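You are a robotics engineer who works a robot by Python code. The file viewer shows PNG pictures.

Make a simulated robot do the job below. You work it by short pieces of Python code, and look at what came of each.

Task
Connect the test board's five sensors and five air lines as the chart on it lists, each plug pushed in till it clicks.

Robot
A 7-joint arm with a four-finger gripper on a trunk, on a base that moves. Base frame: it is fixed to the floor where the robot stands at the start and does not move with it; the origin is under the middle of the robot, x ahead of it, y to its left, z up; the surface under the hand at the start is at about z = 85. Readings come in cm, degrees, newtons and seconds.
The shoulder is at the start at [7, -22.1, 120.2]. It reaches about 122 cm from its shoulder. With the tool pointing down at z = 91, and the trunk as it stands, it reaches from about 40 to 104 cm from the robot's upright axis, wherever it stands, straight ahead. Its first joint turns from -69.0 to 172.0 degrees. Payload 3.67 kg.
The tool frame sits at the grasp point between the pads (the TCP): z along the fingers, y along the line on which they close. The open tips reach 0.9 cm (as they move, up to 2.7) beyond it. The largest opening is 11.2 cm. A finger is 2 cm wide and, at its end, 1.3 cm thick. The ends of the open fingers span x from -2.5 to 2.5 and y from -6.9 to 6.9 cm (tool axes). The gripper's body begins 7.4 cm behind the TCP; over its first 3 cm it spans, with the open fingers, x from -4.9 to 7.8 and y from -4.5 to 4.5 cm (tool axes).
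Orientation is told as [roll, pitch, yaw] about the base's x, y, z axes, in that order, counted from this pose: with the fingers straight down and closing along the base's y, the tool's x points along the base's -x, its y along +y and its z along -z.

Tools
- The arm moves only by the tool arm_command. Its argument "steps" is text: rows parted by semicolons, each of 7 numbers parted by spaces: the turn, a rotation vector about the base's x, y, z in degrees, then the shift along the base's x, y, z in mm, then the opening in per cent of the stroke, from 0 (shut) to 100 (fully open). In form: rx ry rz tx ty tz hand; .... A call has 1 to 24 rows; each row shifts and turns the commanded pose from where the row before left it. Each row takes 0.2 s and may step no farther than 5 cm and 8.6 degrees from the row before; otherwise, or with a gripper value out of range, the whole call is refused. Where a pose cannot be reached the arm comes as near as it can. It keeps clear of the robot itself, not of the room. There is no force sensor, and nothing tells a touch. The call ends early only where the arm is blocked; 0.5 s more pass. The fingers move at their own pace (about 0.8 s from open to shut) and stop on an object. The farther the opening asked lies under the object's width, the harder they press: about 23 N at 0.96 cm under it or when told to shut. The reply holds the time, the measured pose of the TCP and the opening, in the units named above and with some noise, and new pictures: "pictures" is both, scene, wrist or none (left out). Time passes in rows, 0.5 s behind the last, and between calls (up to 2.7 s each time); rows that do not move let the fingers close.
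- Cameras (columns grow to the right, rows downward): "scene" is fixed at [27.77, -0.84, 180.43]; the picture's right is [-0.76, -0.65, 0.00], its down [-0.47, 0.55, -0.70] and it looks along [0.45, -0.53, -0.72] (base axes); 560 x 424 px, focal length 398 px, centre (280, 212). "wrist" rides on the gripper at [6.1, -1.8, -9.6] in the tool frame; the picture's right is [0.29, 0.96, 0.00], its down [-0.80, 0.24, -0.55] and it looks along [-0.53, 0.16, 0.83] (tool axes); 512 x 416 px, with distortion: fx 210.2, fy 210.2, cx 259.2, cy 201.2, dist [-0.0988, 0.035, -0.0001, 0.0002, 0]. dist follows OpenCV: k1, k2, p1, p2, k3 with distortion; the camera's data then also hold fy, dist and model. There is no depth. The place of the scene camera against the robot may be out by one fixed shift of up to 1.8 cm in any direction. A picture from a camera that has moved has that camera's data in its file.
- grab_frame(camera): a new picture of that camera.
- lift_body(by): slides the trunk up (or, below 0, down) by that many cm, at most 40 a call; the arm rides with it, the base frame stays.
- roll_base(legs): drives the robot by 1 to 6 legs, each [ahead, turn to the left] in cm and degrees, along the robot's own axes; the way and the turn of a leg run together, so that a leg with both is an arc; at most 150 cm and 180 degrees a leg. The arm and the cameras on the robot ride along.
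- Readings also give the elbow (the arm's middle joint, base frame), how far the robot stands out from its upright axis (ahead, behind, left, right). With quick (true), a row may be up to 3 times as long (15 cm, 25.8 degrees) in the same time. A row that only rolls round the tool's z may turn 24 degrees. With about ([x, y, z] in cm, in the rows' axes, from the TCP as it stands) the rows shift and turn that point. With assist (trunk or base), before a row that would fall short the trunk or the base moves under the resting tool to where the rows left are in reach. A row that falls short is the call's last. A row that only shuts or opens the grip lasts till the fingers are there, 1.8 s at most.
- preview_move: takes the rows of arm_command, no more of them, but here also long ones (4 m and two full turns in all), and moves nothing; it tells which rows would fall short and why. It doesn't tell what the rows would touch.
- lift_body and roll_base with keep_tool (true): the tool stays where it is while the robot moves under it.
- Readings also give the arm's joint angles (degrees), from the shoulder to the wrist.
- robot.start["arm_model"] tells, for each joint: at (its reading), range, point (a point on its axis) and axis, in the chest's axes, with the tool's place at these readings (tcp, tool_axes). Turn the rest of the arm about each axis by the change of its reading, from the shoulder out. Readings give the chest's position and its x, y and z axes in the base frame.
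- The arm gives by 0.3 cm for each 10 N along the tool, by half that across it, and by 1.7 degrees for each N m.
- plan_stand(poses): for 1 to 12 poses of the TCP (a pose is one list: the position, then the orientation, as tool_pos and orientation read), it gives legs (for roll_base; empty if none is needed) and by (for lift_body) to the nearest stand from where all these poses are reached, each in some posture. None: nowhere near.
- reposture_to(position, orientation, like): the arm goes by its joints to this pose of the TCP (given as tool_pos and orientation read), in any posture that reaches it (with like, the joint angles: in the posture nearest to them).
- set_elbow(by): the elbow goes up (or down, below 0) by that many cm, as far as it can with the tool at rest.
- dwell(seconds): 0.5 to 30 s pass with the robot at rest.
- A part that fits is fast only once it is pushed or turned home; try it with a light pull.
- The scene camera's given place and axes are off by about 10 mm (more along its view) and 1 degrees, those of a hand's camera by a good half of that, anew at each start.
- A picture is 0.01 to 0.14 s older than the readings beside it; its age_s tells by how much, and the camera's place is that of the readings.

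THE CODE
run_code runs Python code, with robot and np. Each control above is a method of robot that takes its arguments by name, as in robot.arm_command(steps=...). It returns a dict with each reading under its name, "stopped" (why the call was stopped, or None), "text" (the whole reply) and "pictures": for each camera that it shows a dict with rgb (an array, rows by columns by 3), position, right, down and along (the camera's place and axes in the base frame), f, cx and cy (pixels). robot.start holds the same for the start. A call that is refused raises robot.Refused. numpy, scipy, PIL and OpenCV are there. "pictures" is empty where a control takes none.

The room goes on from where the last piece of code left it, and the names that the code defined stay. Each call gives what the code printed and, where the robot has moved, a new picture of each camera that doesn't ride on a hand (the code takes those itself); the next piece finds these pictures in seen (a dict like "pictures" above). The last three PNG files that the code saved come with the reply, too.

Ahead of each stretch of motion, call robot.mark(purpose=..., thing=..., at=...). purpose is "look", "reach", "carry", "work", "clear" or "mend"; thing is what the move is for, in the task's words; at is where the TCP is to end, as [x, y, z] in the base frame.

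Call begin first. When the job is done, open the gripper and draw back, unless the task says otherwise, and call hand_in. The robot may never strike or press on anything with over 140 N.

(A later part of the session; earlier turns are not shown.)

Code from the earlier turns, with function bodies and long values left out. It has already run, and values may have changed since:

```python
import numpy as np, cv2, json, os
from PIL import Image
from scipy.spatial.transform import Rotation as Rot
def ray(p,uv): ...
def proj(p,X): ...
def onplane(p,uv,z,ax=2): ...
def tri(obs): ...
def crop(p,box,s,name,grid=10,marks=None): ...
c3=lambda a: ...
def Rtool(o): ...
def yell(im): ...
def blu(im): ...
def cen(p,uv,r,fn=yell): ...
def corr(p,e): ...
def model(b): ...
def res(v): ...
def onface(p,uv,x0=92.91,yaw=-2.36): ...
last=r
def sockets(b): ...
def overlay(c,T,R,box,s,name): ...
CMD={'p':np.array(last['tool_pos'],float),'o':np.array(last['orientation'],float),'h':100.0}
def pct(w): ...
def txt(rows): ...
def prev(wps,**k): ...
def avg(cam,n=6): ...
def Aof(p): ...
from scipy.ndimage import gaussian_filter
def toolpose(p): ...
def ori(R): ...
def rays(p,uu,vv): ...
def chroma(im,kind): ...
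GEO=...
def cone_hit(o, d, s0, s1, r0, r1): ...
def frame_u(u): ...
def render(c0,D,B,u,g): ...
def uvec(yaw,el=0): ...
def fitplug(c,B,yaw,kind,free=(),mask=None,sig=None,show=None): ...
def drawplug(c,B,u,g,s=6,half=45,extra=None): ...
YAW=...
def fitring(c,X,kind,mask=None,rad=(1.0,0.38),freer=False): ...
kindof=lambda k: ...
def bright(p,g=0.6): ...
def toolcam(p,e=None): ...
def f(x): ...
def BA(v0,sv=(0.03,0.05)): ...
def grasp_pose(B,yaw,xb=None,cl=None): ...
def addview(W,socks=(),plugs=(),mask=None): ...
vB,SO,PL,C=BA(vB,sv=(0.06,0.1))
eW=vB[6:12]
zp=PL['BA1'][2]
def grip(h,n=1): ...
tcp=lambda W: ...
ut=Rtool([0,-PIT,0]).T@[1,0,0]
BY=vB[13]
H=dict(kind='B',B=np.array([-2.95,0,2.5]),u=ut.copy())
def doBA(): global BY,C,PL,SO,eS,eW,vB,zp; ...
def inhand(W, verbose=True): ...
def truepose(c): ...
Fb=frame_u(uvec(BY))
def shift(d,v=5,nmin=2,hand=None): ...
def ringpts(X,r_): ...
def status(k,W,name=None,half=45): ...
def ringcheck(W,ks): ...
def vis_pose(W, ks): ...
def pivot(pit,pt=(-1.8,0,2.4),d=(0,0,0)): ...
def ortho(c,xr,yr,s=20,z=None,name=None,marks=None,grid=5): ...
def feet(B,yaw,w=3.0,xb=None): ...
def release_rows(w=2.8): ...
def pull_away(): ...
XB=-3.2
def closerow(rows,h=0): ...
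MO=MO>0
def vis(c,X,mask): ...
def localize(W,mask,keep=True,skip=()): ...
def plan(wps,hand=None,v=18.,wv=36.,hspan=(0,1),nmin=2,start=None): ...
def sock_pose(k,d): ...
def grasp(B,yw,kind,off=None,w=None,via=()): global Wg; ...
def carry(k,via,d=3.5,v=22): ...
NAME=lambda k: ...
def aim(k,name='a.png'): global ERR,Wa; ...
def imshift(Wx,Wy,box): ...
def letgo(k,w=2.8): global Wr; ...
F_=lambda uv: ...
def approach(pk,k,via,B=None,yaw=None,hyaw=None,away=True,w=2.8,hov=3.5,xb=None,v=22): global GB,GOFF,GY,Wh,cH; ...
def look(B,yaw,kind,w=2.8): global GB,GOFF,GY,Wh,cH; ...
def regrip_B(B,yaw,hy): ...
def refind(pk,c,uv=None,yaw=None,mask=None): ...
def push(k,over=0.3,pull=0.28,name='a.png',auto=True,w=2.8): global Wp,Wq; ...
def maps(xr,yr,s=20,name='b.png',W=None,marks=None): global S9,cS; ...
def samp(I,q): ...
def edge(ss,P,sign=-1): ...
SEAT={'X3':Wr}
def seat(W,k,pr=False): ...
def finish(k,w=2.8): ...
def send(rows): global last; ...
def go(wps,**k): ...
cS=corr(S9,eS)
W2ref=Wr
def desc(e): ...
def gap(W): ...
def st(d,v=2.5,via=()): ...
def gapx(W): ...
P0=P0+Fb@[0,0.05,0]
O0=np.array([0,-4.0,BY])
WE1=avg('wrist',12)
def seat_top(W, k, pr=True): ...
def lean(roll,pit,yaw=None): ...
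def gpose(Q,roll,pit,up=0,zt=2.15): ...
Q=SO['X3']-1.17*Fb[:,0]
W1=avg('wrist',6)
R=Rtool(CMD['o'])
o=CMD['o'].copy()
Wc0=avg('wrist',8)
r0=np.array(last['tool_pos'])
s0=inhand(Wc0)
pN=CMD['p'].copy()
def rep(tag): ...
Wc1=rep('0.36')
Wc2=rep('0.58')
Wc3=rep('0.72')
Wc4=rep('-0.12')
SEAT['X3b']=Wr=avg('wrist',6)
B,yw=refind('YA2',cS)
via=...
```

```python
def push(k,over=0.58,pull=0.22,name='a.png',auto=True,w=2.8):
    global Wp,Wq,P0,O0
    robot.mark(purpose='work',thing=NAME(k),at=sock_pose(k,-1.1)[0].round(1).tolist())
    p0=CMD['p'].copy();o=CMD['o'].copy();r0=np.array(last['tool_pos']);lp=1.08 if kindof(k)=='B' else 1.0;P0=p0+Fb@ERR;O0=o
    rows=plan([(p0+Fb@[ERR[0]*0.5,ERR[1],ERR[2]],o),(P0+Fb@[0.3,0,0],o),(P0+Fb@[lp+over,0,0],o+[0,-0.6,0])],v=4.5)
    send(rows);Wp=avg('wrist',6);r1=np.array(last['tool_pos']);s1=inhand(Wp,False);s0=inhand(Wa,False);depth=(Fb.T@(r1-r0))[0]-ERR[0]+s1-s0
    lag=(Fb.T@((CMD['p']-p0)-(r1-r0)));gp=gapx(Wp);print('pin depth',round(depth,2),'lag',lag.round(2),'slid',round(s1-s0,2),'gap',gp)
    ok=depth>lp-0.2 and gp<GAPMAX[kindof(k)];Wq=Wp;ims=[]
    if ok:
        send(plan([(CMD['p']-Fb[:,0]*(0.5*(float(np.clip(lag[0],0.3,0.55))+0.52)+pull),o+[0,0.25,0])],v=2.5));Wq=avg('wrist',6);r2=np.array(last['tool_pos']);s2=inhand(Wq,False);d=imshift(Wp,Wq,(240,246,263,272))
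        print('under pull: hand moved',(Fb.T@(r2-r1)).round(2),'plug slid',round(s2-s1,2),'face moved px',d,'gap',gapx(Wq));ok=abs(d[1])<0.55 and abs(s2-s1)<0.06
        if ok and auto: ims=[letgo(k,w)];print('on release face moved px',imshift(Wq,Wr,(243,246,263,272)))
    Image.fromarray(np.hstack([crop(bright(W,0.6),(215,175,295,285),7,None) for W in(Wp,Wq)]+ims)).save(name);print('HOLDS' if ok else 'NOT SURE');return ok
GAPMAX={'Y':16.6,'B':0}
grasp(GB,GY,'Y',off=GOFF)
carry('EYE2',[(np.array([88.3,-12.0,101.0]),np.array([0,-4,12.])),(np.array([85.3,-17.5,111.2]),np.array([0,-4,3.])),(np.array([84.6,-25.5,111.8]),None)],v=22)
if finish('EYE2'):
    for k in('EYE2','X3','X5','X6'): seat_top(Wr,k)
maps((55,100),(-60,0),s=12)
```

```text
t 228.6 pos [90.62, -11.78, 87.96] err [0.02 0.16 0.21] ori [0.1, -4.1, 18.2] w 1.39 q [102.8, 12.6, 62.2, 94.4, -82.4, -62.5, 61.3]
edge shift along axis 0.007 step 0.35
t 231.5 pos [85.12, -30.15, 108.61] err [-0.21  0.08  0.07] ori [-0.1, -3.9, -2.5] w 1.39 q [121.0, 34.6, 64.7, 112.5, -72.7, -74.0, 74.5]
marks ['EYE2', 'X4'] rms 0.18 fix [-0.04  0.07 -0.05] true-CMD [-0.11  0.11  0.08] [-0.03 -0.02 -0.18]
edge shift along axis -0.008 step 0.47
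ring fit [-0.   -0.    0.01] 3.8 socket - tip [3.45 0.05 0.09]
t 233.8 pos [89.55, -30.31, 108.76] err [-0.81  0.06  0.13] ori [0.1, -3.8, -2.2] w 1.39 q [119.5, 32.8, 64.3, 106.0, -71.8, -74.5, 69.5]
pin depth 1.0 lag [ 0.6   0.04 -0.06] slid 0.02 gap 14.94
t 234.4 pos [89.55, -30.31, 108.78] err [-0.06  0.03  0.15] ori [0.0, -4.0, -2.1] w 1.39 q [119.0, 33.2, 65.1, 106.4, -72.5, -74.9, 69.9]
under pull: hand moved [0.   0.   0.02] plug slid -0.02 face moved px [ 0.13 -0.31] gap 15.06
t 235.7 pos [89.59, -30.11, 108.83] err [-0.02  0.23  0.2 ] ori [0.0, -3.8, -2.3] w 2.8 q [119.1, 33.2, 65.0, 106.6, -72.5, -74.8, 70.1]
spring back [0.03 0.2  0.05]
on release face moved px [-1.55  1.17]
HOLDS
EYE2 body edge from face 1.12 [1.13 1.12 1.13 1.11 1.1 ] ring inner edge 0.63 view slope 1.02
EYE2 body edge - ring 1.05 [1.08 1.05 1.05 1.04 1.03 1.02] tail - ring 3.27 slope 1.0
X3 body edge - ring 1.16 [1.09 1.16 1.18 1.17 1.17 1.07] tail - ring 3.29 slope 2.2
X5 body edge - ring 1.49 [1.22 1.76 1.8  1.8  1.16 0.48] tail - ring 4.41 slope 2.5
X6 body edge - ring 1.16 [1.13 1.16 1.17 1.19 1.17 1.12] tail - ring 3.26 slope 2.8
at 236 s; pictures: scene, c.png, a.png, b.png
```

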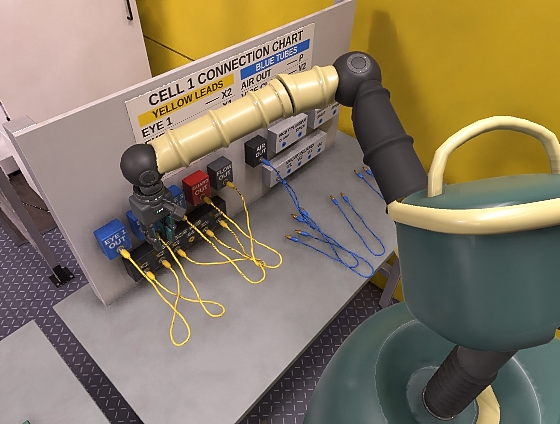

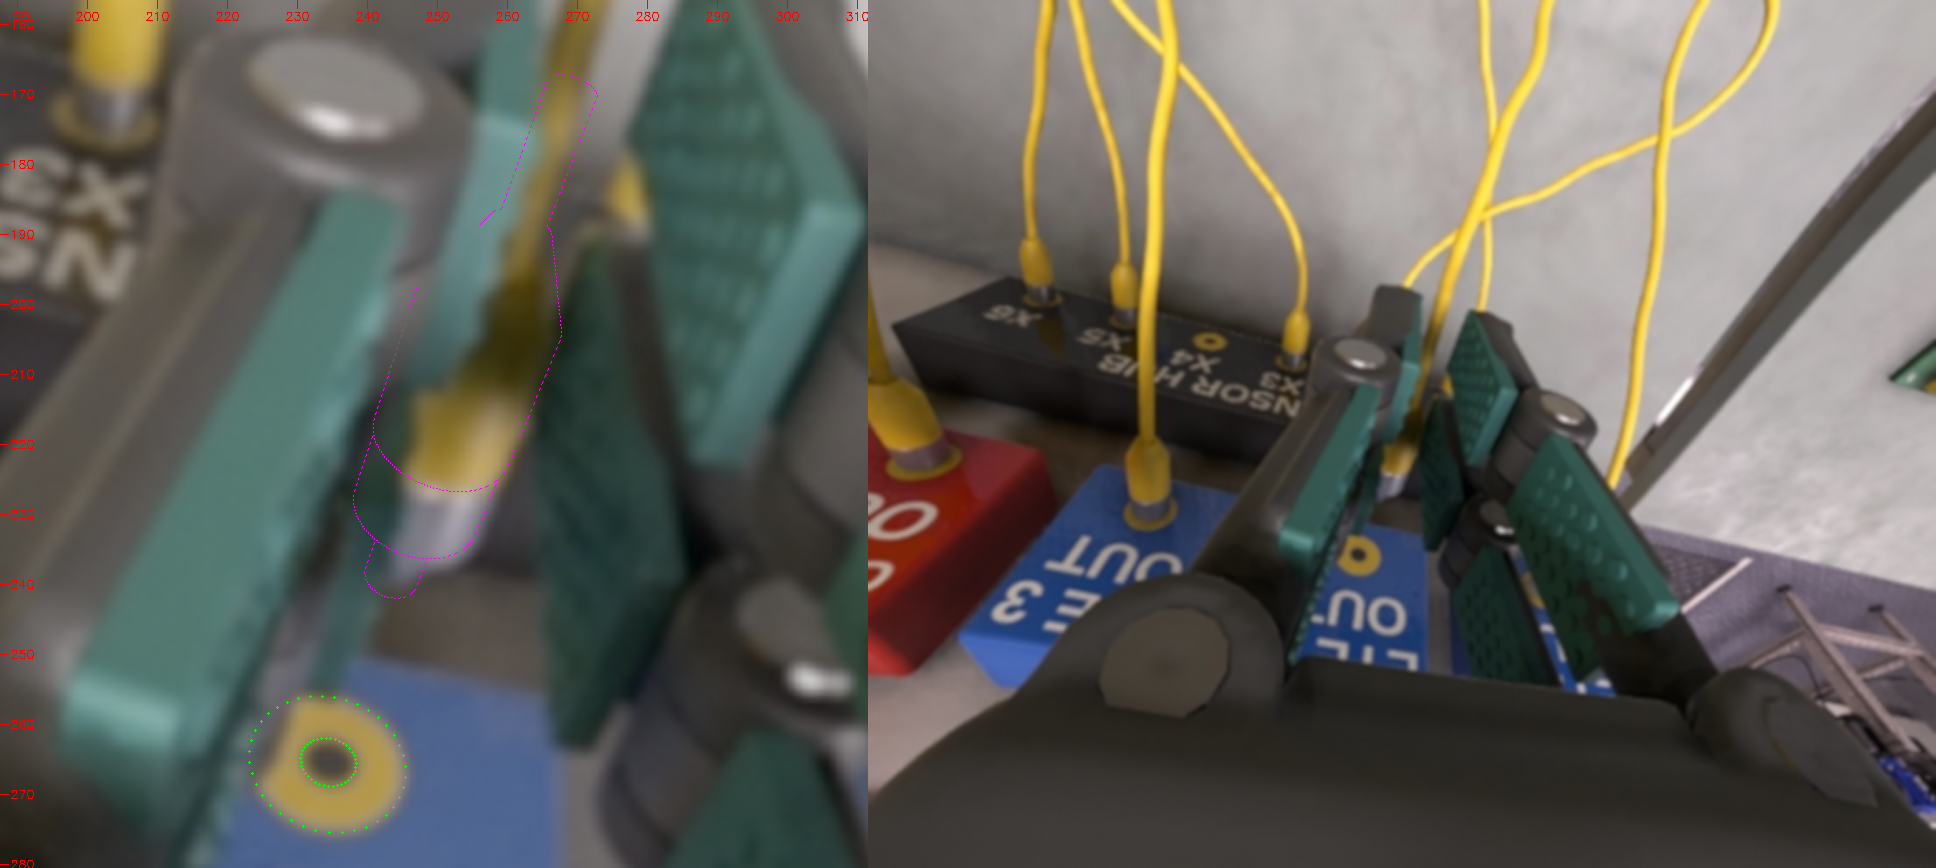

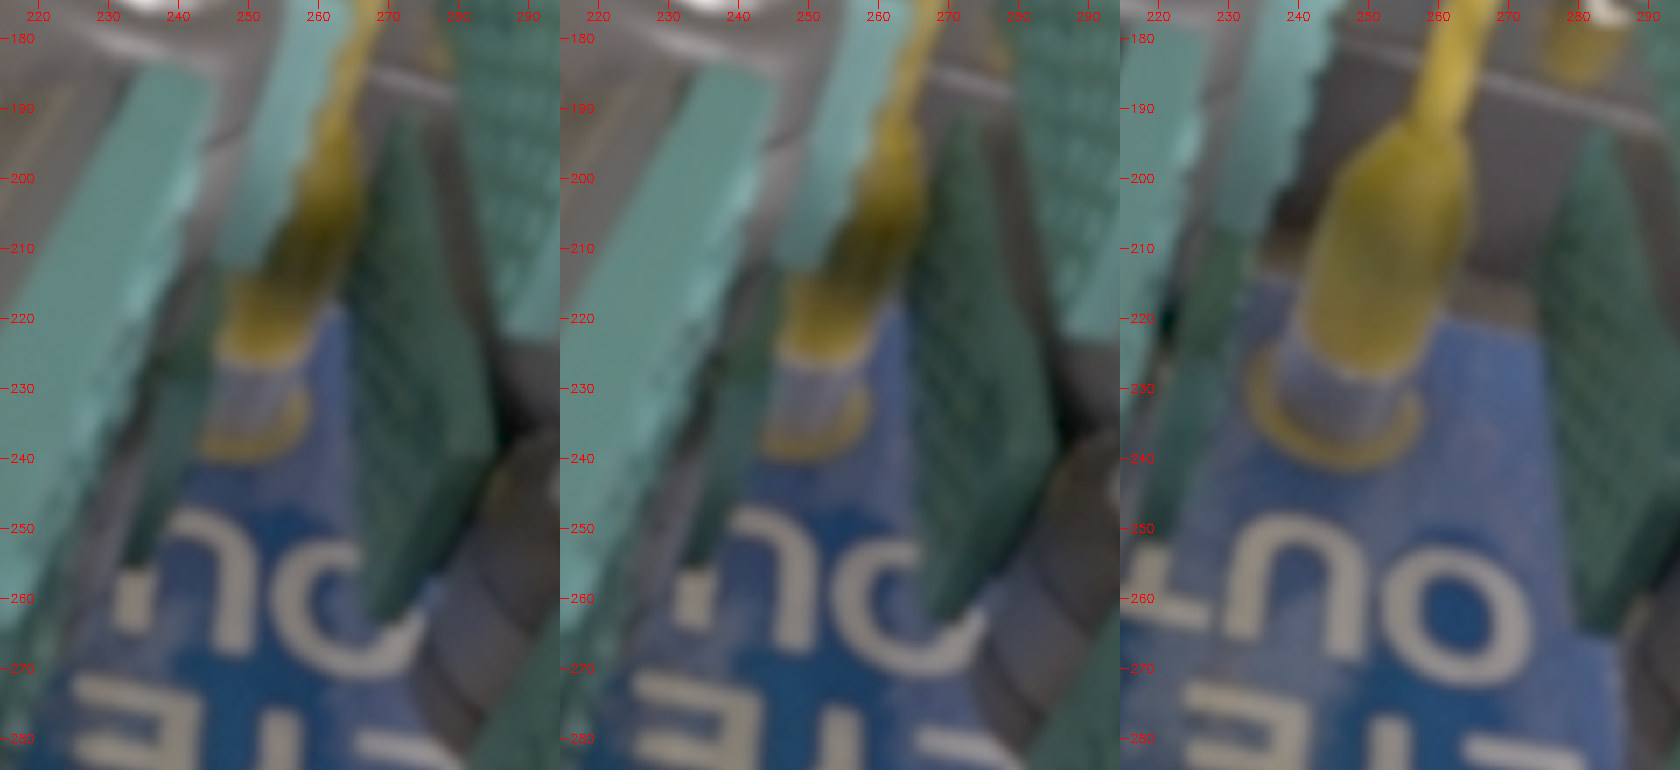

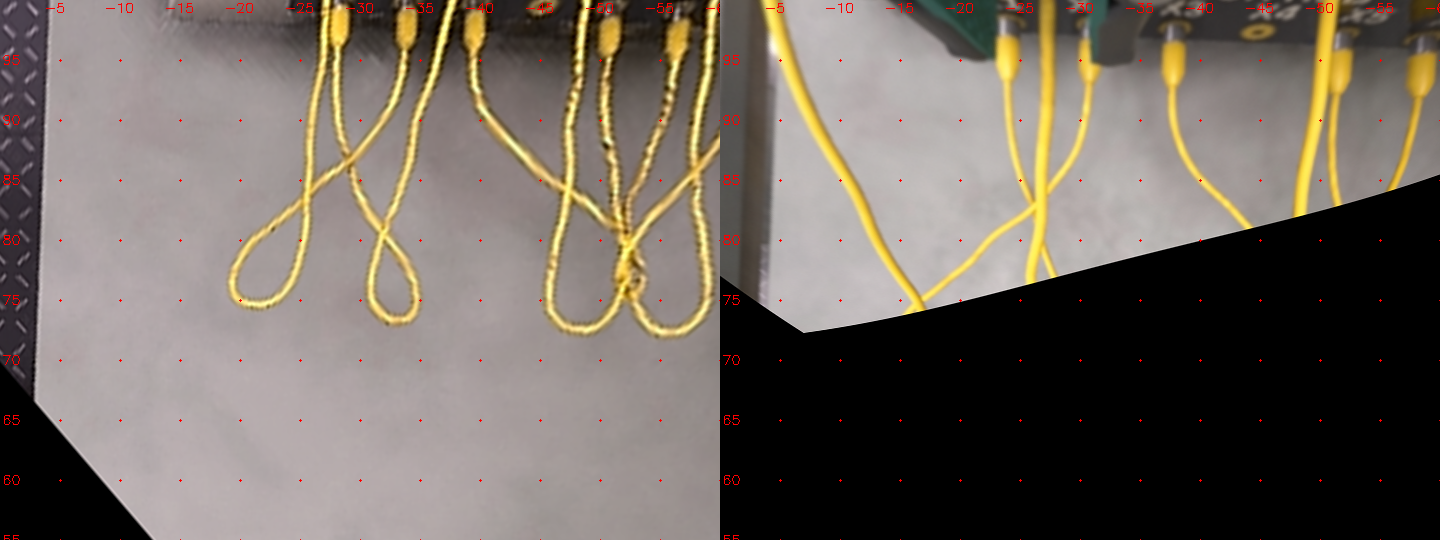

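```python
robot.mark(purpose='work',thing=NAME('EYE2'),at=CMD['p'].round(1).tolist())
oN=np.array([0,-4.0,BY])
send(closerow(plan([(CMD['p']+Fb@[0.05,-0.15,0],oN)],v=3)))
Wc0=avg('wrist',8);r0=np.array(last['tool_pos']);s0=inhand(Wc0);pN=CMD['p'].copy()
send(plan([(pN-0.42*Fb[:,0],oN+[0,0.4,0])],v=2.5));Wc1=rep('-0.42')
send(plan([(pN-0.56*Fb[:,0],oN+[0,0.55,0])],v=2.5));Wc2=rep('-0.56')
Image.fromarray(np.hstack([crop(bright(W,0.6),(225,195,275,285),7,None) for W in(Wc0,Wc1,Wc2)])).save('a.png')
```

```text
t 236.6 pos [89.5, -30.4, 108.83] err [-0.15  0.09  0.2 ] ori [0.1, -3.9, -2.1] w 1.38 q [119.1, 33.3, 65.0, 106.4, -72.4, -74.9, 69.9]
edge shift along axis -0.056 step 0.49
t 237.5 pos [89.6, -30.34, 108.85] err [0.37 0.14 0.22] ori [0.1, -4.1, -2.2] w 1.38 q [119.3, 33.3, 64.9, 106.8, -72.5, -74.6, 70.3]
-0.42 hand moved [0.1  0.06 0.02] slid -0.001 face px [-0.63  0.44] gap 15.55 was 15.1
t 238.4 pos [88.84, -30.32, 108.86] err [-0.25  0.15  0.23] ori [0.0, -3.7, -2.4] w 1.38 q [119.5, 33.4, 64.8, 107.3, -72.1, -74.8, 70.6]
-0.56 hand moved [-0.66  0.06  0.03] slid -0.011 face px [-2.82  5.53] gap 20.96 was 15.1
at 238 s; pictures: scene, a.png
```

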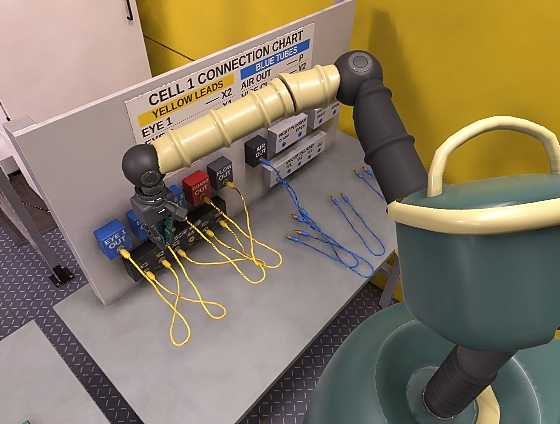

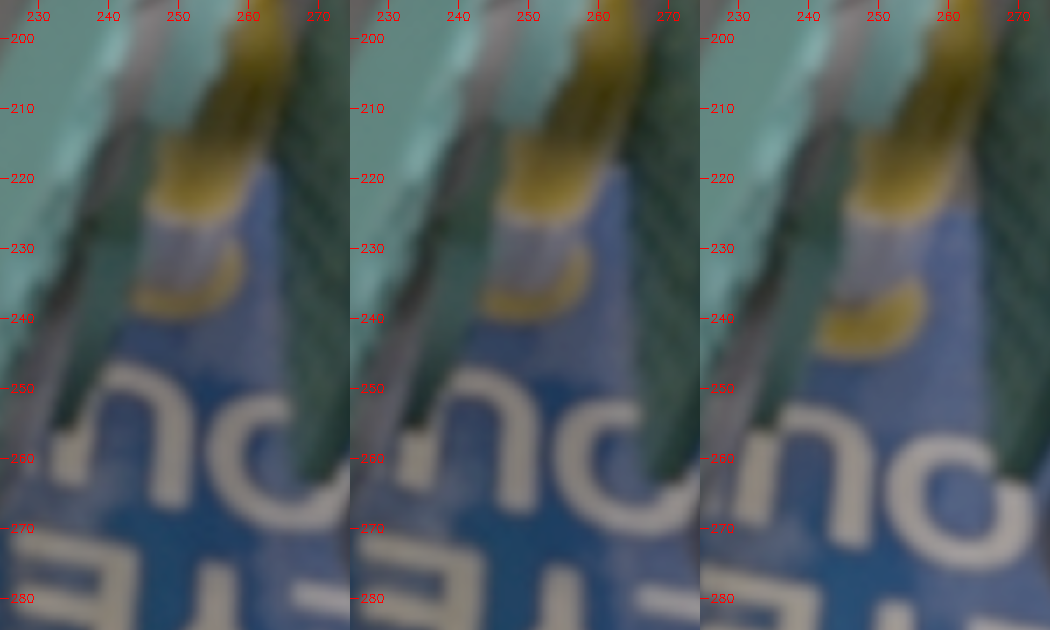

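```python
robot.mark(purpose='work',thing=NAME('EYE2'),at=pN.round(1).tolist())
send(plan([(pN-1.45*Fb[:,0],oN)],v=4))
send(plan([(pN-0.7*Fb[:,0],oN),(pN+0.55*Fb[:,0],oN+[0,-0.6,0])],v=4.5));Wc3=rep('+0.55')
g3=gapx(Wc3)
if g3<15.7:
    send(plan([(pN-0.22*Fb[:,0],oN+[0,0.25,0])],v=2.5));Wc4=rep('-0.22')
    if gapx(Wc4)<g3+0.45:
        o=letgo('EYE2');SEAT['EYE2']=Wr;seat(Wr,'EYE2')
        for k in('EYE2','EYE3'): seat_top(Wr,k)
        Image.fromarray(np.hstack([crop(bright(W,0.6),(215,175,295,285),7,None) for W in(Wc3,Wc4,Wr)])).save('a.png')
        Image.fromarray(cv2.resize(Wr['rgb'],None,fx=2.5,fy=2.5,interpolation=cv2.INTER_CUBIC)).save('b.png')
```

```text
t 239.0 pos [88.04, -30.3, 108.73] err [-0.16  0.14  0.1 ] ori [0.0, -3.7, -2.4] w 1.38 q [119.9, 33.6, 64.6, 108.5, -72.1, -74.5, 71.4]
t 240.0 pos [89.58, -30.33, 108.82] err [-0.62  0.18  0.19] ori [0.0, -3.7, -2.3] w 1.38 q [119.4, 33.0, 64.8, 106.1, -71.8, -75.0, 69.6]
+0.55 hand moved [ 0.08  0.07 -0.01] slid -0.004 face px [-0.63 -0.2 ] gap 15.1 was 15.1
t 240.8 pos [89.55, -30.36, 108.78] err [0.12 0.12 0.15] ori [0.2, -4.2, -1.9] w 1.38 q [119.7, 33.3, 64.6, 106.6, -72.2, -74.5, 69.7]
-0.22 hand moved [ 0.05  0.04 -0.05] slid -0.011 face px [-0.72 -0.06] gap 15.16 was 15.1
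t 241.9 pos [89.39, -30.35, 108.76] err [-0.04  0.13  0.13] ori [-0.1, -3.9, -2.5] w 2.8 q [119.7, 33.0, 64.5, 106.6, -71.9, -74.7, 70.3]
spring back [-0.16  0.   -0.02]
EYE2 body edge from face 1.16 [1.17 1.16 1.15 1.15 1.16] ring inner edge 0.62 view slope 0.99
EYE2 body edge - ring 1.06 [1.07 1.06 1.05 1.05 1.05 1.06] tail - ring 3.10 slope 1.0
EYE3 body edge - ring 1.17 [1.17 1.18 1.2  1.17 1.17 1.16] tail - ring 3.32 slope 1.1
at 242 s; pictures: scene, a.png, b.png
```

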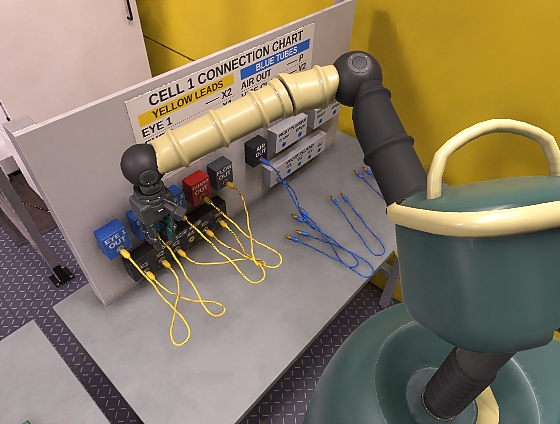

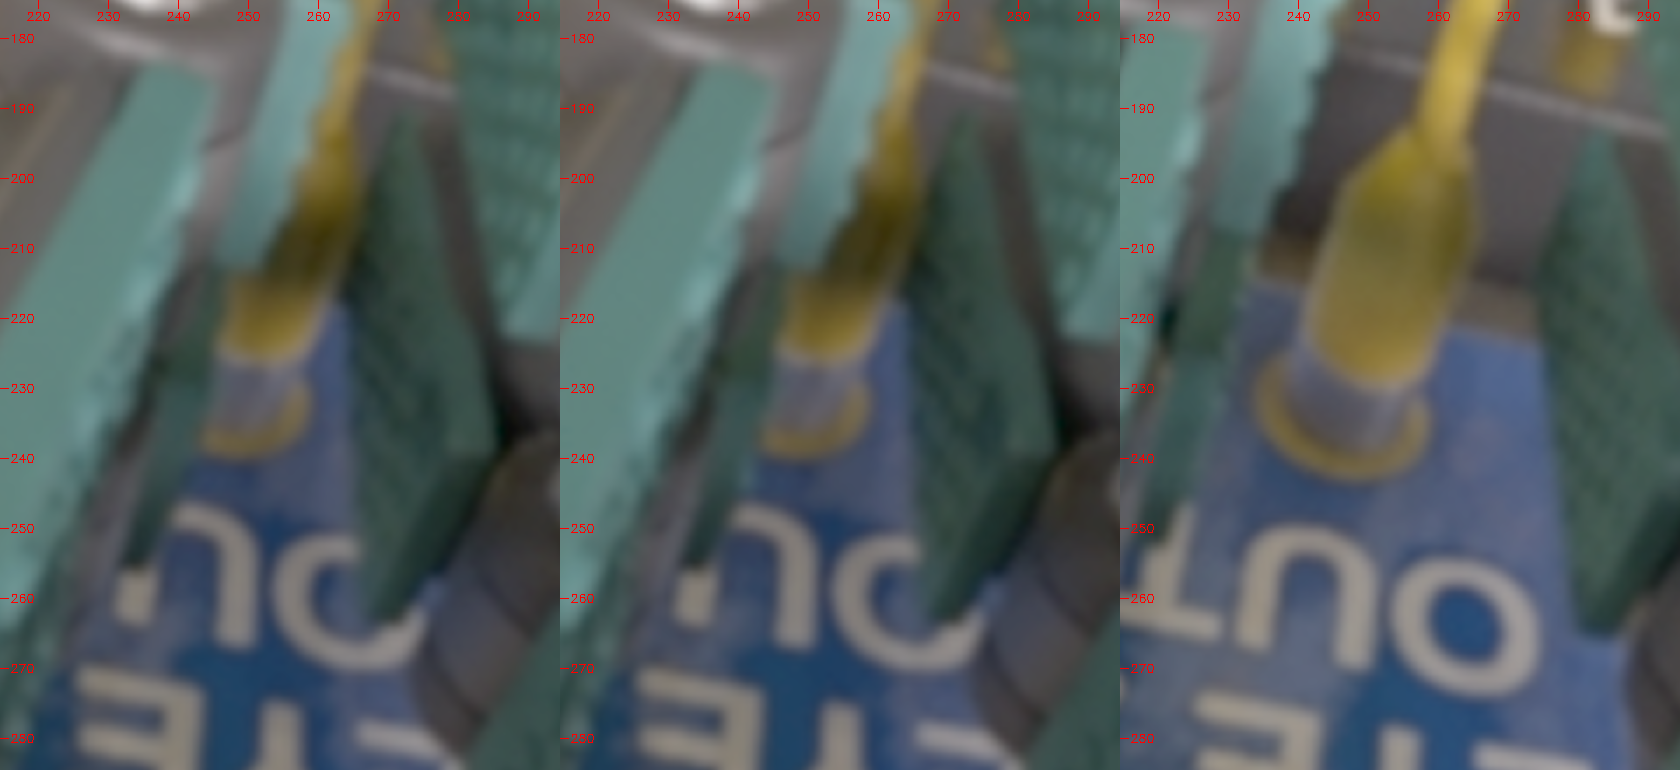

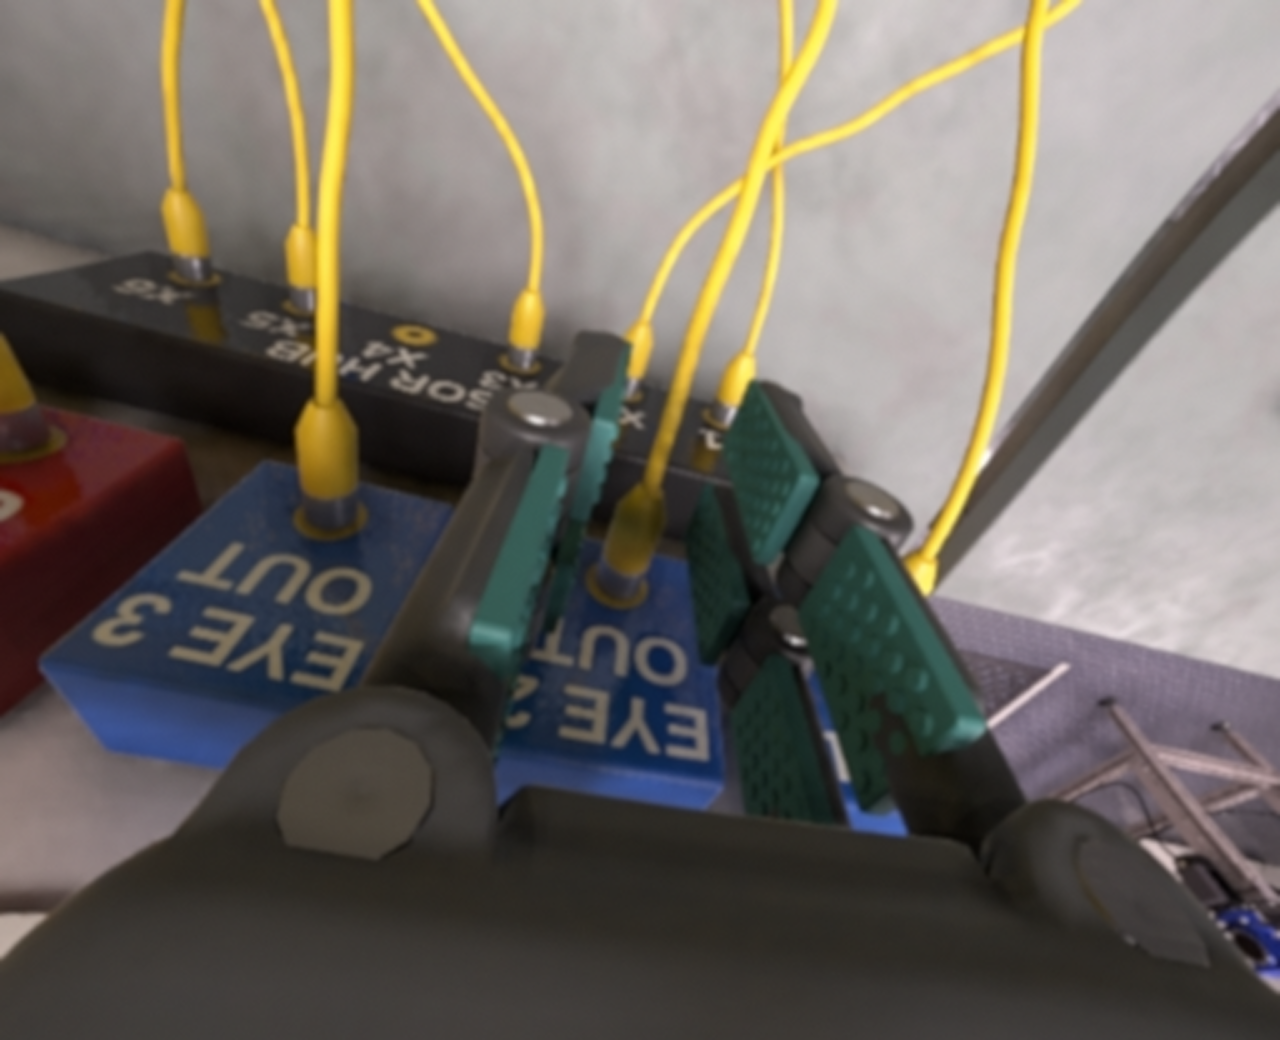

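```python
WE2=avg('wrist',16)
```

```text
at 242 s; pictures: none, as the robot has not moved
```

```python
from scipy.ndimage import binary_dilation, binary_erosion
def depthfit(k,Ws,show=None,rr=0.99,sig=1.05,tiltprior=4.):
    kind=kindof(k);g=dict(GEO[kind]);n=Fb[:,0];X=SO[k];ss=4;V=[]
    for W in Ws:
        c=corr(W,eW);q=proj(c,[X+0.3*n,X-4.0*n]);pad=c['f']*1.35/((X-c['position'])@c['along'])+4
        x0,y0=np.maximum(0,np.floor(q.min(0)-pad)).astype(int);x1,y1=np.minimum([512,416],np.ceil(q.max(0)+pad)).astype(int)
        vv,uu=np.mgrid[y0*ss:y1*ss,x0*ss:x1*ss];D=rays(c,(uu+.5)/ss-.5,(vv+.5)/ss-.5)
        I=(yell if kind=='Y' else blu)(W['rgb'][y0:y1,x0:x1]);V.append(dict(c=c,D=D,sh=vv.shape,I=I,box=(x0,y0,x1,y1),m=MO[y0:y1,x0:x1].copy(),W=W))
    def layers(v,x,s):
        c=v['c'];pos=c['position']+s[0]*c['right']+s[1]*c['down'];u=Rot.from_rotvec(Fb@[0,x[1],x[2]],degrees=True).apply(n)
        B=X+0.4*n+Fb@[0,x[3],x[4]]-(0.4+x[0])*u;gg=dict(g);gg['lp']=0.3;gg['ln']=min(g['ln'],x[0]+0.02);L=render(pos,v['D'],B,u,gg)
        t=((X-pos)@n)/(v['D']@n);P=pos+t[:,None]*v['D']-X;r=np.linalg.norm(P,axis=1);L=np.where((L==0)&(r<rr),4,L);L[L==3]=2
        h,w=v['I'].shape;return [gaussian_filter((L==j).reshape(v['sh']).astype(np.float32),sig*ss).reshape(h,ss,w,ss).mean((1,3)) for j in(0,1,2,4)]
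    def poly(m,od):
        yy,xx=np.mgrid[:m.shape[0],:m.shape[1]].astype(float);w=m/m.sum();xx-=(w*xx).sum();yy-=(w*yy).sum();xx/=8;yy/=8
        return [m*xx**i*yy**j for i in range(od+1) for j in range(od+1-i)]
    def resid(v,x,s,ret=False):
        Ls=layers(v,x,s);A=np.stack(poly(Ls[0],2)+poly(Ls[1],3)+poly(Ls[2],1)+poly(Ls[3],1),-1)[v['M']];b=v['I'][v['M']];sc=v['sc']
        co=np.linalg.solve(A.T@A+1e-4*np.eye(A.shape[1]),A.T@b)
        if ret: o=np.zeros_like(v['I']);o[v['M']]=A@co;return o
        return (A@co-b)/sc
    x=np.array([1.12,0,0,0,0.]);S=np.zeros((len(V),2));hx=np.array([0.04,1.,1.,0.03,0.03]);pr=np.array([9,tiltprior,tiltprior,0.03,0.03])
    for v,s in zip(V,S):
        v['sc']=0.03*np.percentile(v['I'],97);v['M']=v['m'].copy();Ls=layers(v,x,s);best=[]
        T=(Ls[1]+0.6*Ls[3]).astype(np.float32);J=(v['I']/v['I'].max()).astype(np.float32)*v['m']
        r=cv2.matchTemplate(np.pad(J,5),T,cv2.TM_CCORR);j,i=np.unravel_index(r.argmax(),r.shape);z=(X-v['c']['position'])@v['c']['along'];s[:]=-np.array([i-5,j-5])*z/v['c']['f']
    for it in range(7):
        for v,s in zip(V,S):
            if it<3:
                Ls=layers(v,x,s);c=v['c'];q=proj(c,[X-3.9*n,X-1*n])-np.array(v['box'][:2])-s*c['f']/((X-c['position'])@c['along']);yy,xx=np.mgrid[:v['I'].shape[0],:v['I'].shape[1]]
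                v['M']=binary_dilation(Ls[0]<0.5,iterations=3)&v['m']&((np.stack([xx,yy],-1)-q[0])@(q[1]-q[0])>0)
        R=[];J=[]
        for i,(v,s) in enumerate(zip(V,S)):
            r=resid(v,x,s);Jv=np.zeros((len(r),5+2*len(V)))
            for j in range(5): e=np.eye(5)[j]*hx[j];Jv[:,j]=(resid(v,x+e,s)-resid(v,x-e,s))/(2*hx[j])
            for j in range(2): e=np.eye(2)[j]*0.04;Jv[:,5+2*i+j]=(resid(v,x,s+e)-resid(v,x,s-e))/0.08
            w=1/(1+(r/2.5)**2)**0.5/4;R.append(r*w);J.append(Jv*w[:,None])
        J=np.vstack(J+[np.c_[np.diag(1/pr),np.zeros((5,2*len(V)))]]);R=np.concatenate(R+[(x-[1.12,0,0,0,0])/pr]);dx=-np.linalg.lstsq(J,R,rcond=None)[0];x=x+dx[:5];S=S+dx[5:].reshape(-1,2)
        if it>2 and abs(dx[0])<0.002:break
    sd=np.sqrt(np.diag(np.linalg.inv(J.T@J)))[:3];print(k,'out %.3f +-%.3f'%(x[0],sd[0]),'tilt',x[1:3].round(1),'off',x[3:].round(3),'rms %.2f'%(4*R.std()))
    if show is not None:
        for v,s in zip(V,S):
            m=resid(v,x,s,True);a=np.hstack([v['I']*v['M'],m,(v['I']*v['M']-m)*2+60]);show.append(np.clip(a*1.5,0,255).astype(np.uint8))
    return x
import time;t=time.time();sh=[]
print('X2');depthfit('X2',[WE1],sh);depthfit('X2',[W2ref],sh)
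print('X3 before');depthfit('X3',[WE1],sh);depthfit('X3',[W1],sh)
print('X3 after');depthfit('X3',[WE2],sh);depthfit('X3',[SEAT['X3b']],sh)
print(time.time()-t)
Hh=max(a.shape[0] for a in sh);Ww=max(a.shape[1] for a in sh)
P=[np.pad(a,((0,Hh-a.shape[0]),(0,Ww-a.shape[1]))) for a in sh]
Image.fromarray(cv2.resize(np.vstack([np.hstack(P[i:i+2]) for i in(0,2,4)]),None,fx=4,fy=4,interpolation=cv2.INTER_NEAREST)).save('a.png')
```

```text
X2
X2 out 1.111 +-0.108 tilt [ 0.1 -0.3] off [ 0.004 -0.005] rms 0.84
X2 out 1.078 +-0.047 tilt [-5.8 -1.3] off [-0.015 -0.019] rms 1.40
X3 before
X3 out 1.157 +-0.077 tilt [-2.1  1.1] off [ 0.011 -0.009] rms 0.92
X3 out 1.095 +-0.046 tilt [-7.5  0.7] off [-0.033 -0.022] rms 1.42
X3 after
X3 out 1.091 +-0.136 tilt [-0.8  0. ] off [ 0.004 -0.003] rms 0.71
X3 out 1.104 +-0.060 tilt [-4.  -0.5] off [-0.047 -0.018] rms 1.38
22.320226907730103
at 242 s; pictures: a.png
```

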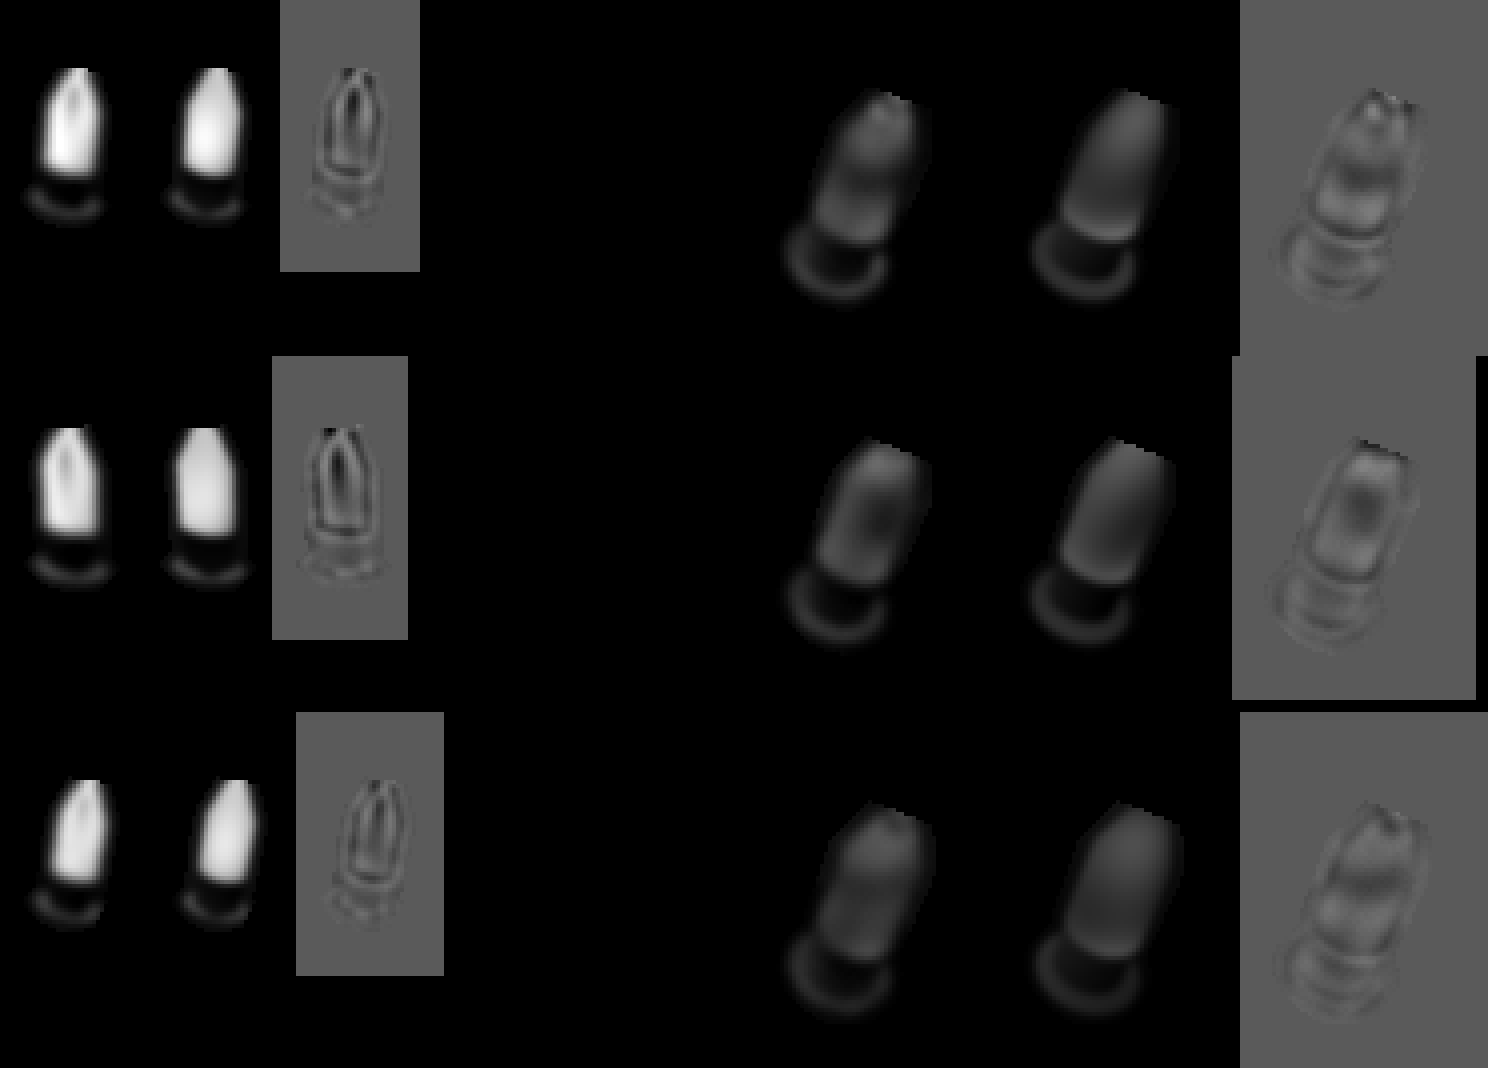

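```python
for nm,W,ks in(('E1',WE1,['X2','X3','X5']),('E2',WE2,['X1','X3','X6']),('E2aim',Wa,['X3','X6']),('E3',SEAT['EYE3'],['X5','X6']),('X3b',SEAT['X3b'],['X5','X6'])):
    print(nm)
    for k in ks:
        try: depthfit(k,[W],tiltprior=0.3,sig=0.9)
        except Exception as e: print(k,e)
print('own views')
for k,nm in(('X2','X2'),('X1','X1'),('X1','X1b'),('X3','X3'),('X3','X3b'),('EYE1','EYE1'),('EYE2','EYE2'),('EYE3','EYE3'),('GUARD','GUARD'),('FLOW','FLOW')):
    print(nm,end=': ');depthfit(k,[SEAT[nm]],tiltprior=0.3,sig=0.9)
```

```text
E1
X2 out 1.115 +-0.086 tilt [-0. -0.] off [ 0.003 -0.002] rms 0.92
X3 out 1.231 +-0.060 tilt [-0. -0.] off [ 0.006 -0.013] rms 1.02
X5 out 1.135 +-0.056 tilt [-0.3 -0.3] off [ 0.01  -0.025] rms 1.11
E2
X1 out 0.834 +-0.071 tilt [-0.   0.1] off [0.005 0.005] rms 0.90
X3 out 1.126 +-0.079 tilt [-0. -0.] off [ 0.004 -0.003] rms 0.83
X6 out 1.149 +-0.067 tilt [-0.1 -0.1] off [ 0.006 -0.016] rms 1.03
E2aim
X3 out 1.604 +-0.549 tilt [-0.   0.1] off [-0.001 -0.003] rms 1.33
X6 out 1.103 +-0.065 tilt [-0.2 -0.3] off [ 0.017 -0.01 ] rms 1.01
E3
X5 out 1.161 +-0.073 tilt [-0.  -0.1] off [ 0.008 -0.01 ] rms 0.88
X6 out 1.186 +-0.076 tilt [-0.1 -0.1] off [ 0.002 -0.016] rms 0.97
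X3b
X5 out 1.075 +-0.041 tilt [-0.6 -0.5] off [ 0.021 -0.054] rms 1.17
X6 out 0.925 +-0.028 tilt [-0.5 -0.3] off [ 0.011 -0.03 ] rms 1.22
own views
X2: X2 out 1.276 +-0.036 tilt [-0.1  0.1] off [-0.007 -0.028] rms 1.43
X1: X1 out 1.297 +-0.036 tilt [-0.  -0.2] off [ 0.019 -0.018] rms 1.25
X1b: X1 out 1.218 +-0.035 tilt [-0.1  0.2] off [-0.013 -0.044] rms 1.33
X3: X3 out 1.232 +-0.033 tilt [-0.2 -0.1] off [-0.021 -0.049] rms 1.38
X3b: X3 out 1.244 +-0.039 tilt [-0.1 -0.1] off [-0.027 -0.02 ] rms 1.41
EYE1: EYE1 out 1.282 +-0.031 tilt [-0.  -0.3] off [-0.007 -0.036] rms 1.54
EYE2: EYE2 out 1.108 +-0.029 tilt [ 0.2 -0.1] off [-0.009 -0.062] rms 1.43
EYE3: EYE3 out 1.239 +-0.030 tilt [-0.1  0.5] off [-0.032 -0.041] rms 1.44
GUARD: GUARD out 1.261 +-0.045 tilt [-0.2  0.1] off [-0.019 -0.019] rms 1.23
FLOW: FLOW out 1.143 +-0.032 tilt [-0.   0.3] off [-0.    -0.047] rms 1.20
at 242 s; pictures: none, as the robot has not moved
```

```python
WREF=SEAT['EYE2'];PREF=CMD['p']+Fb@[0.16,0,0]-SO['EYE2']
def latoff(W):
    # sideways place of the plug in the hand, against the reference picture (cm, + is left)
    out=[]
    for V in(W,WREF):
        I=chroma(V['rgb'],'Y');ls=np.linspace(-16,16,65);P=np.mean([samp(I,np.array([253.5,213])+t*np.array([-0.29,0.957])+np.outer(ls,[0.957,0.29])) for t in(0,3,6)],0)
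        P=np.clip(P,0.45*P.max(),0.75*P.max())-0.45*P.max();out.append(P@ls/P.sum())
    return (out[0]-out[1])/14.3
def repress(k):
    global Wc0,r0,s0,pN,Wr
    oN=np.array([0,-4.0,BY]);T=SO[k]+PREF+Fb@[-0.1,0,-0.15]
    robot.mark(purpose='reach',thing=NAME(k),at=T.round(1).tolist());sg=np.sign(T[1]-CMD['p'][1])
    go([(CMD['p']+Fb@[-0.2,0.3*sg,3.0],oN),(T+Fb@[-0.3,-0.3*sg,3.2],oN),(T,oN)],v=16)
    W=avg('wrist',6);dy=latoff(W);print('lateral',round(dy,2));seat(W,k);assert abs(dy)<0.45
    send(closerow(plan([(T+Fb@[0,dy,0],oN)],v=4,nmin=1)))
    robot.mark(purpose='work',thing=NAME(k),at=(CMD['p']+0.1*Fb[:,0]).round(1).tolist())
    H.update(kind='Y',B=np.array([XB,0,2.35]),u=ut.copy())
    Wc0=avg('wrist',8);r0=np.array(last['tool_pos']);s0=inhand(Wc0);pN=CMD['p'].copy()
    send(plan([(pN+0.7*Fb[:,0],oN+[0,-0.7,0])],v=2.5));Wc1=rep('+0.7');mv=-imshift(Wc0,Wc1,(240,248,263,274))[1]/8.8
    send(plan([(pN+(mv-0.24)*Fb[:,0],oN+[0,0.25,0])],v=2.5));Wc2=rep('pull');ims=[]
    if gapx(Wc2)<gapx(Wc1)+0.45: ims=[letgo(k)];SEAT[k+'b']=Wr;seat(Wr,k)
    Image.fromarray(np.hstack([crop(bright(V,0.6),(225,175,280,285),6,None) for V in(W,Wc0,Wc1,Wc2,Wr)])).save('a.png')
repress('EYE1')
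```

```text
t 243.9 pos [89.6, -21.97, 108.67] err [-0.22  0.04  0.18] ori [-0.1, -3.9, -2.5] w 2.8 q [118.1, 24.6, 66.6, 102.2, -70.5, -74.2, 74.2]
lateral 0.02
EYE1 body edge from face 1.26 [1.25 1.26 1.26 1.26 1.27] ring inner edge 0.60 view slope 1.00
t 244.6 pos [89.73, -21.93, 108.71] err [-0.09  0.06  0.22] ori [-0.1, -3.8, -2.3] w 1.39 q [118.1, 24.5, 66.5, 102.0, -70.5, -74.1, 74.0]
edge shift along axis 0.06 step 0.45
t 245.7 pos [89.82, -21.84, 108.74] err [-0.7   0.18  0.25] ori [-0.1, -3.9, -2.2] w 1.39 q [118.0, 24.3, 66.4, 101.6, -70.3, -74.0, 73.5]
+0.7 hand moved [0.09 0.09 0.03] slid -0.073 face px [-1.61 -1.65] gap 15.15 was 15.91
t 246.6 pos [89.8, -21.82, 108.7] err [0.03 0.17 0.21] ori [0.1, -4.3, -2.5] w 1.39 q [118.4, 24.4, 66.2, 102.2, -70.7, -73.5, 74.3]
pull hand moved [ 0.07  0.11 -0.01] slid -0.088 face px [-1.63 -1.63] gap 15.23 was 15.91
t 247.5 pos [89.55, -21.91, 108.6] err [-0.22  0.08  0.11] ori [-0.2, -3.9, -2.4] w 2.81 q [118.4, 24.3, 66.1, 102.2, -70.4, -73.8, 74.2]
spring back [-0.25 -0.1  -0.1 ]
EYE1 body edge from face 1.22 [1.22 1.22 1.21 1.23 1.22] ring inner edge 0.61 view slope 0.97
at 248 s; pictures: scene, a.png
```

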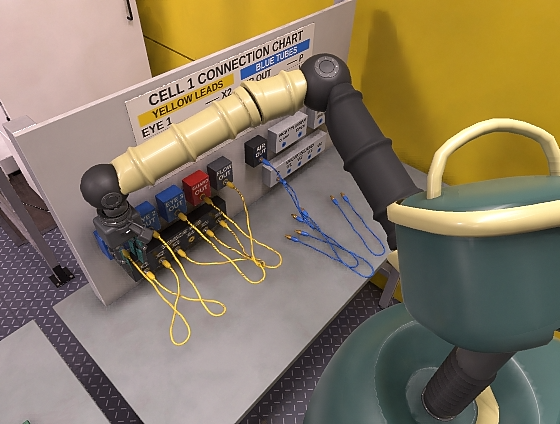

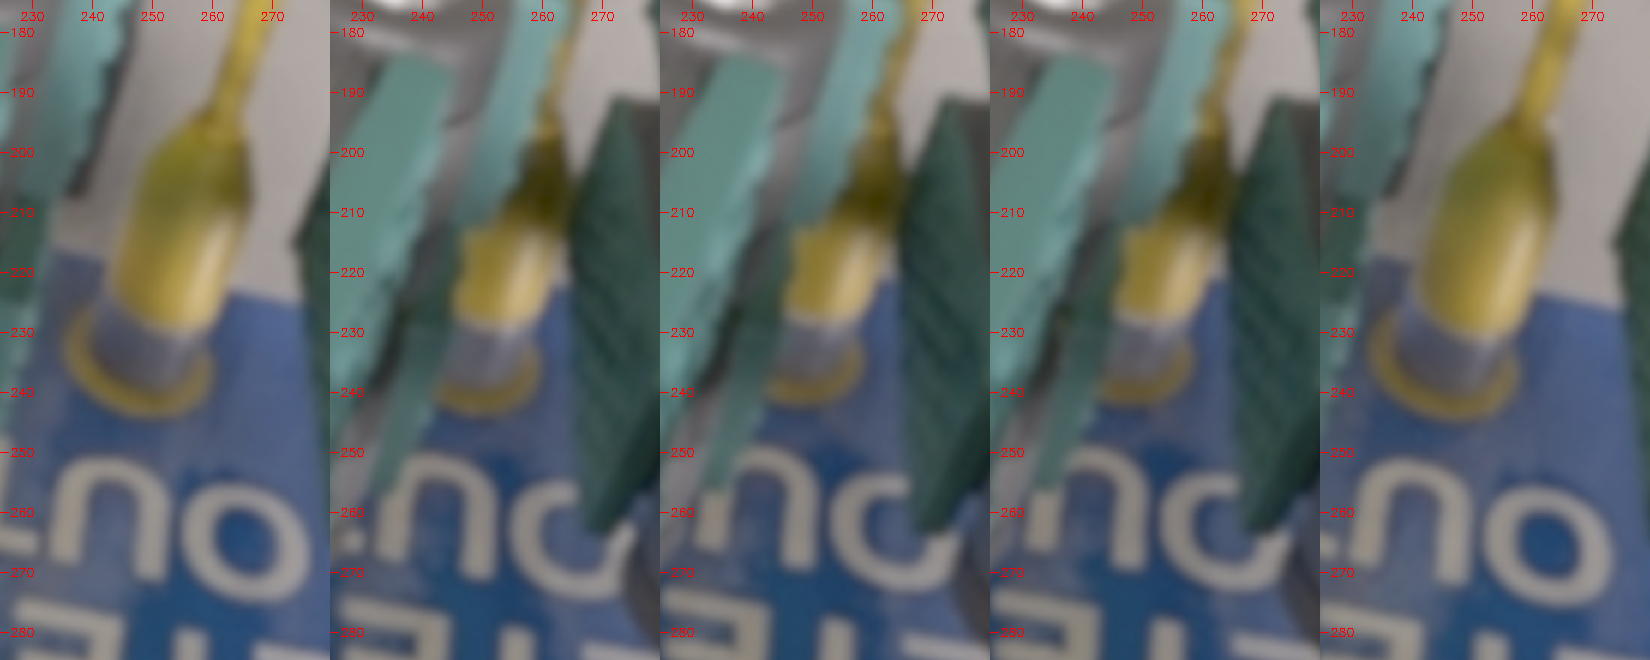

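```python
repress('EYE3')
```

```text
t 250.0 pos [88.92, -38.92, 108.61] err [-0.25  0.06  0.13] ori [-0.2, -3.9, -2.4] w 2.81 q [121.1, 41.7, 62.4, 109.9, -74.0, -75.9, 65.2]
lateral -0.03
EYE3 body edge from face 1.27 [1.28 1.27 1.27 1.27 1.28] ring inner edge 0.60 view slope 0.99
t 250.7 pos [88.91, -38.9, 108.61] err [-0.26  0.12  0.13] ori [-0.2, -3.8, -2.3] w 1.39 q [121.1, 41.7, 62.3, 109.8, -73.9, -75.9, 65.1]
edge shift along axis 0.163 step 0.58
t 251.8 pos [89.24, -38.78, 108.88] err [-0.63  0.26  0.4 ] ori [-0.2, -3.6, -2.1] w 1.39 q [120.7, 41.6, 63.0, 109.0, -73.5, -76.5, 64.2]
+0.7 hand moved [0.33 0.13 0.27] slid -0.255 face px [-0.41 -4.04] gap 15.16 was 16.63
t 252.4 pos [89.3, -38.86, 108.75] err [-0.09  0.16  0.27] ori [0.2, -4.1, -2.1] w 1.39 q [120.9, 41.9, 62.8, 109.6, -73.9, -75.9, 64.6]
pull hand moved [0.39 0.05 0.14] slid -0.26 face px [-0.27 -3.74] gap 15.32 was 16.63
t 253.4 pos [89.25, -39.02, 108.53] err [-0.14  0.    0.05] ori [-0.1, -3.8, -2.6] w 2.78 q [120.9, 41.7, 62.6, 109.4, -73.8, -76.2, 65.0]
spring back [-0.04 -0.16 -0.22]
EYE3 body edge from face 1.16 [1.17 1.16 1.16 1.15 1.16] ring inner edge 0.64 view slope 1.01
at 253 s; pictures: scene, a.png
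```

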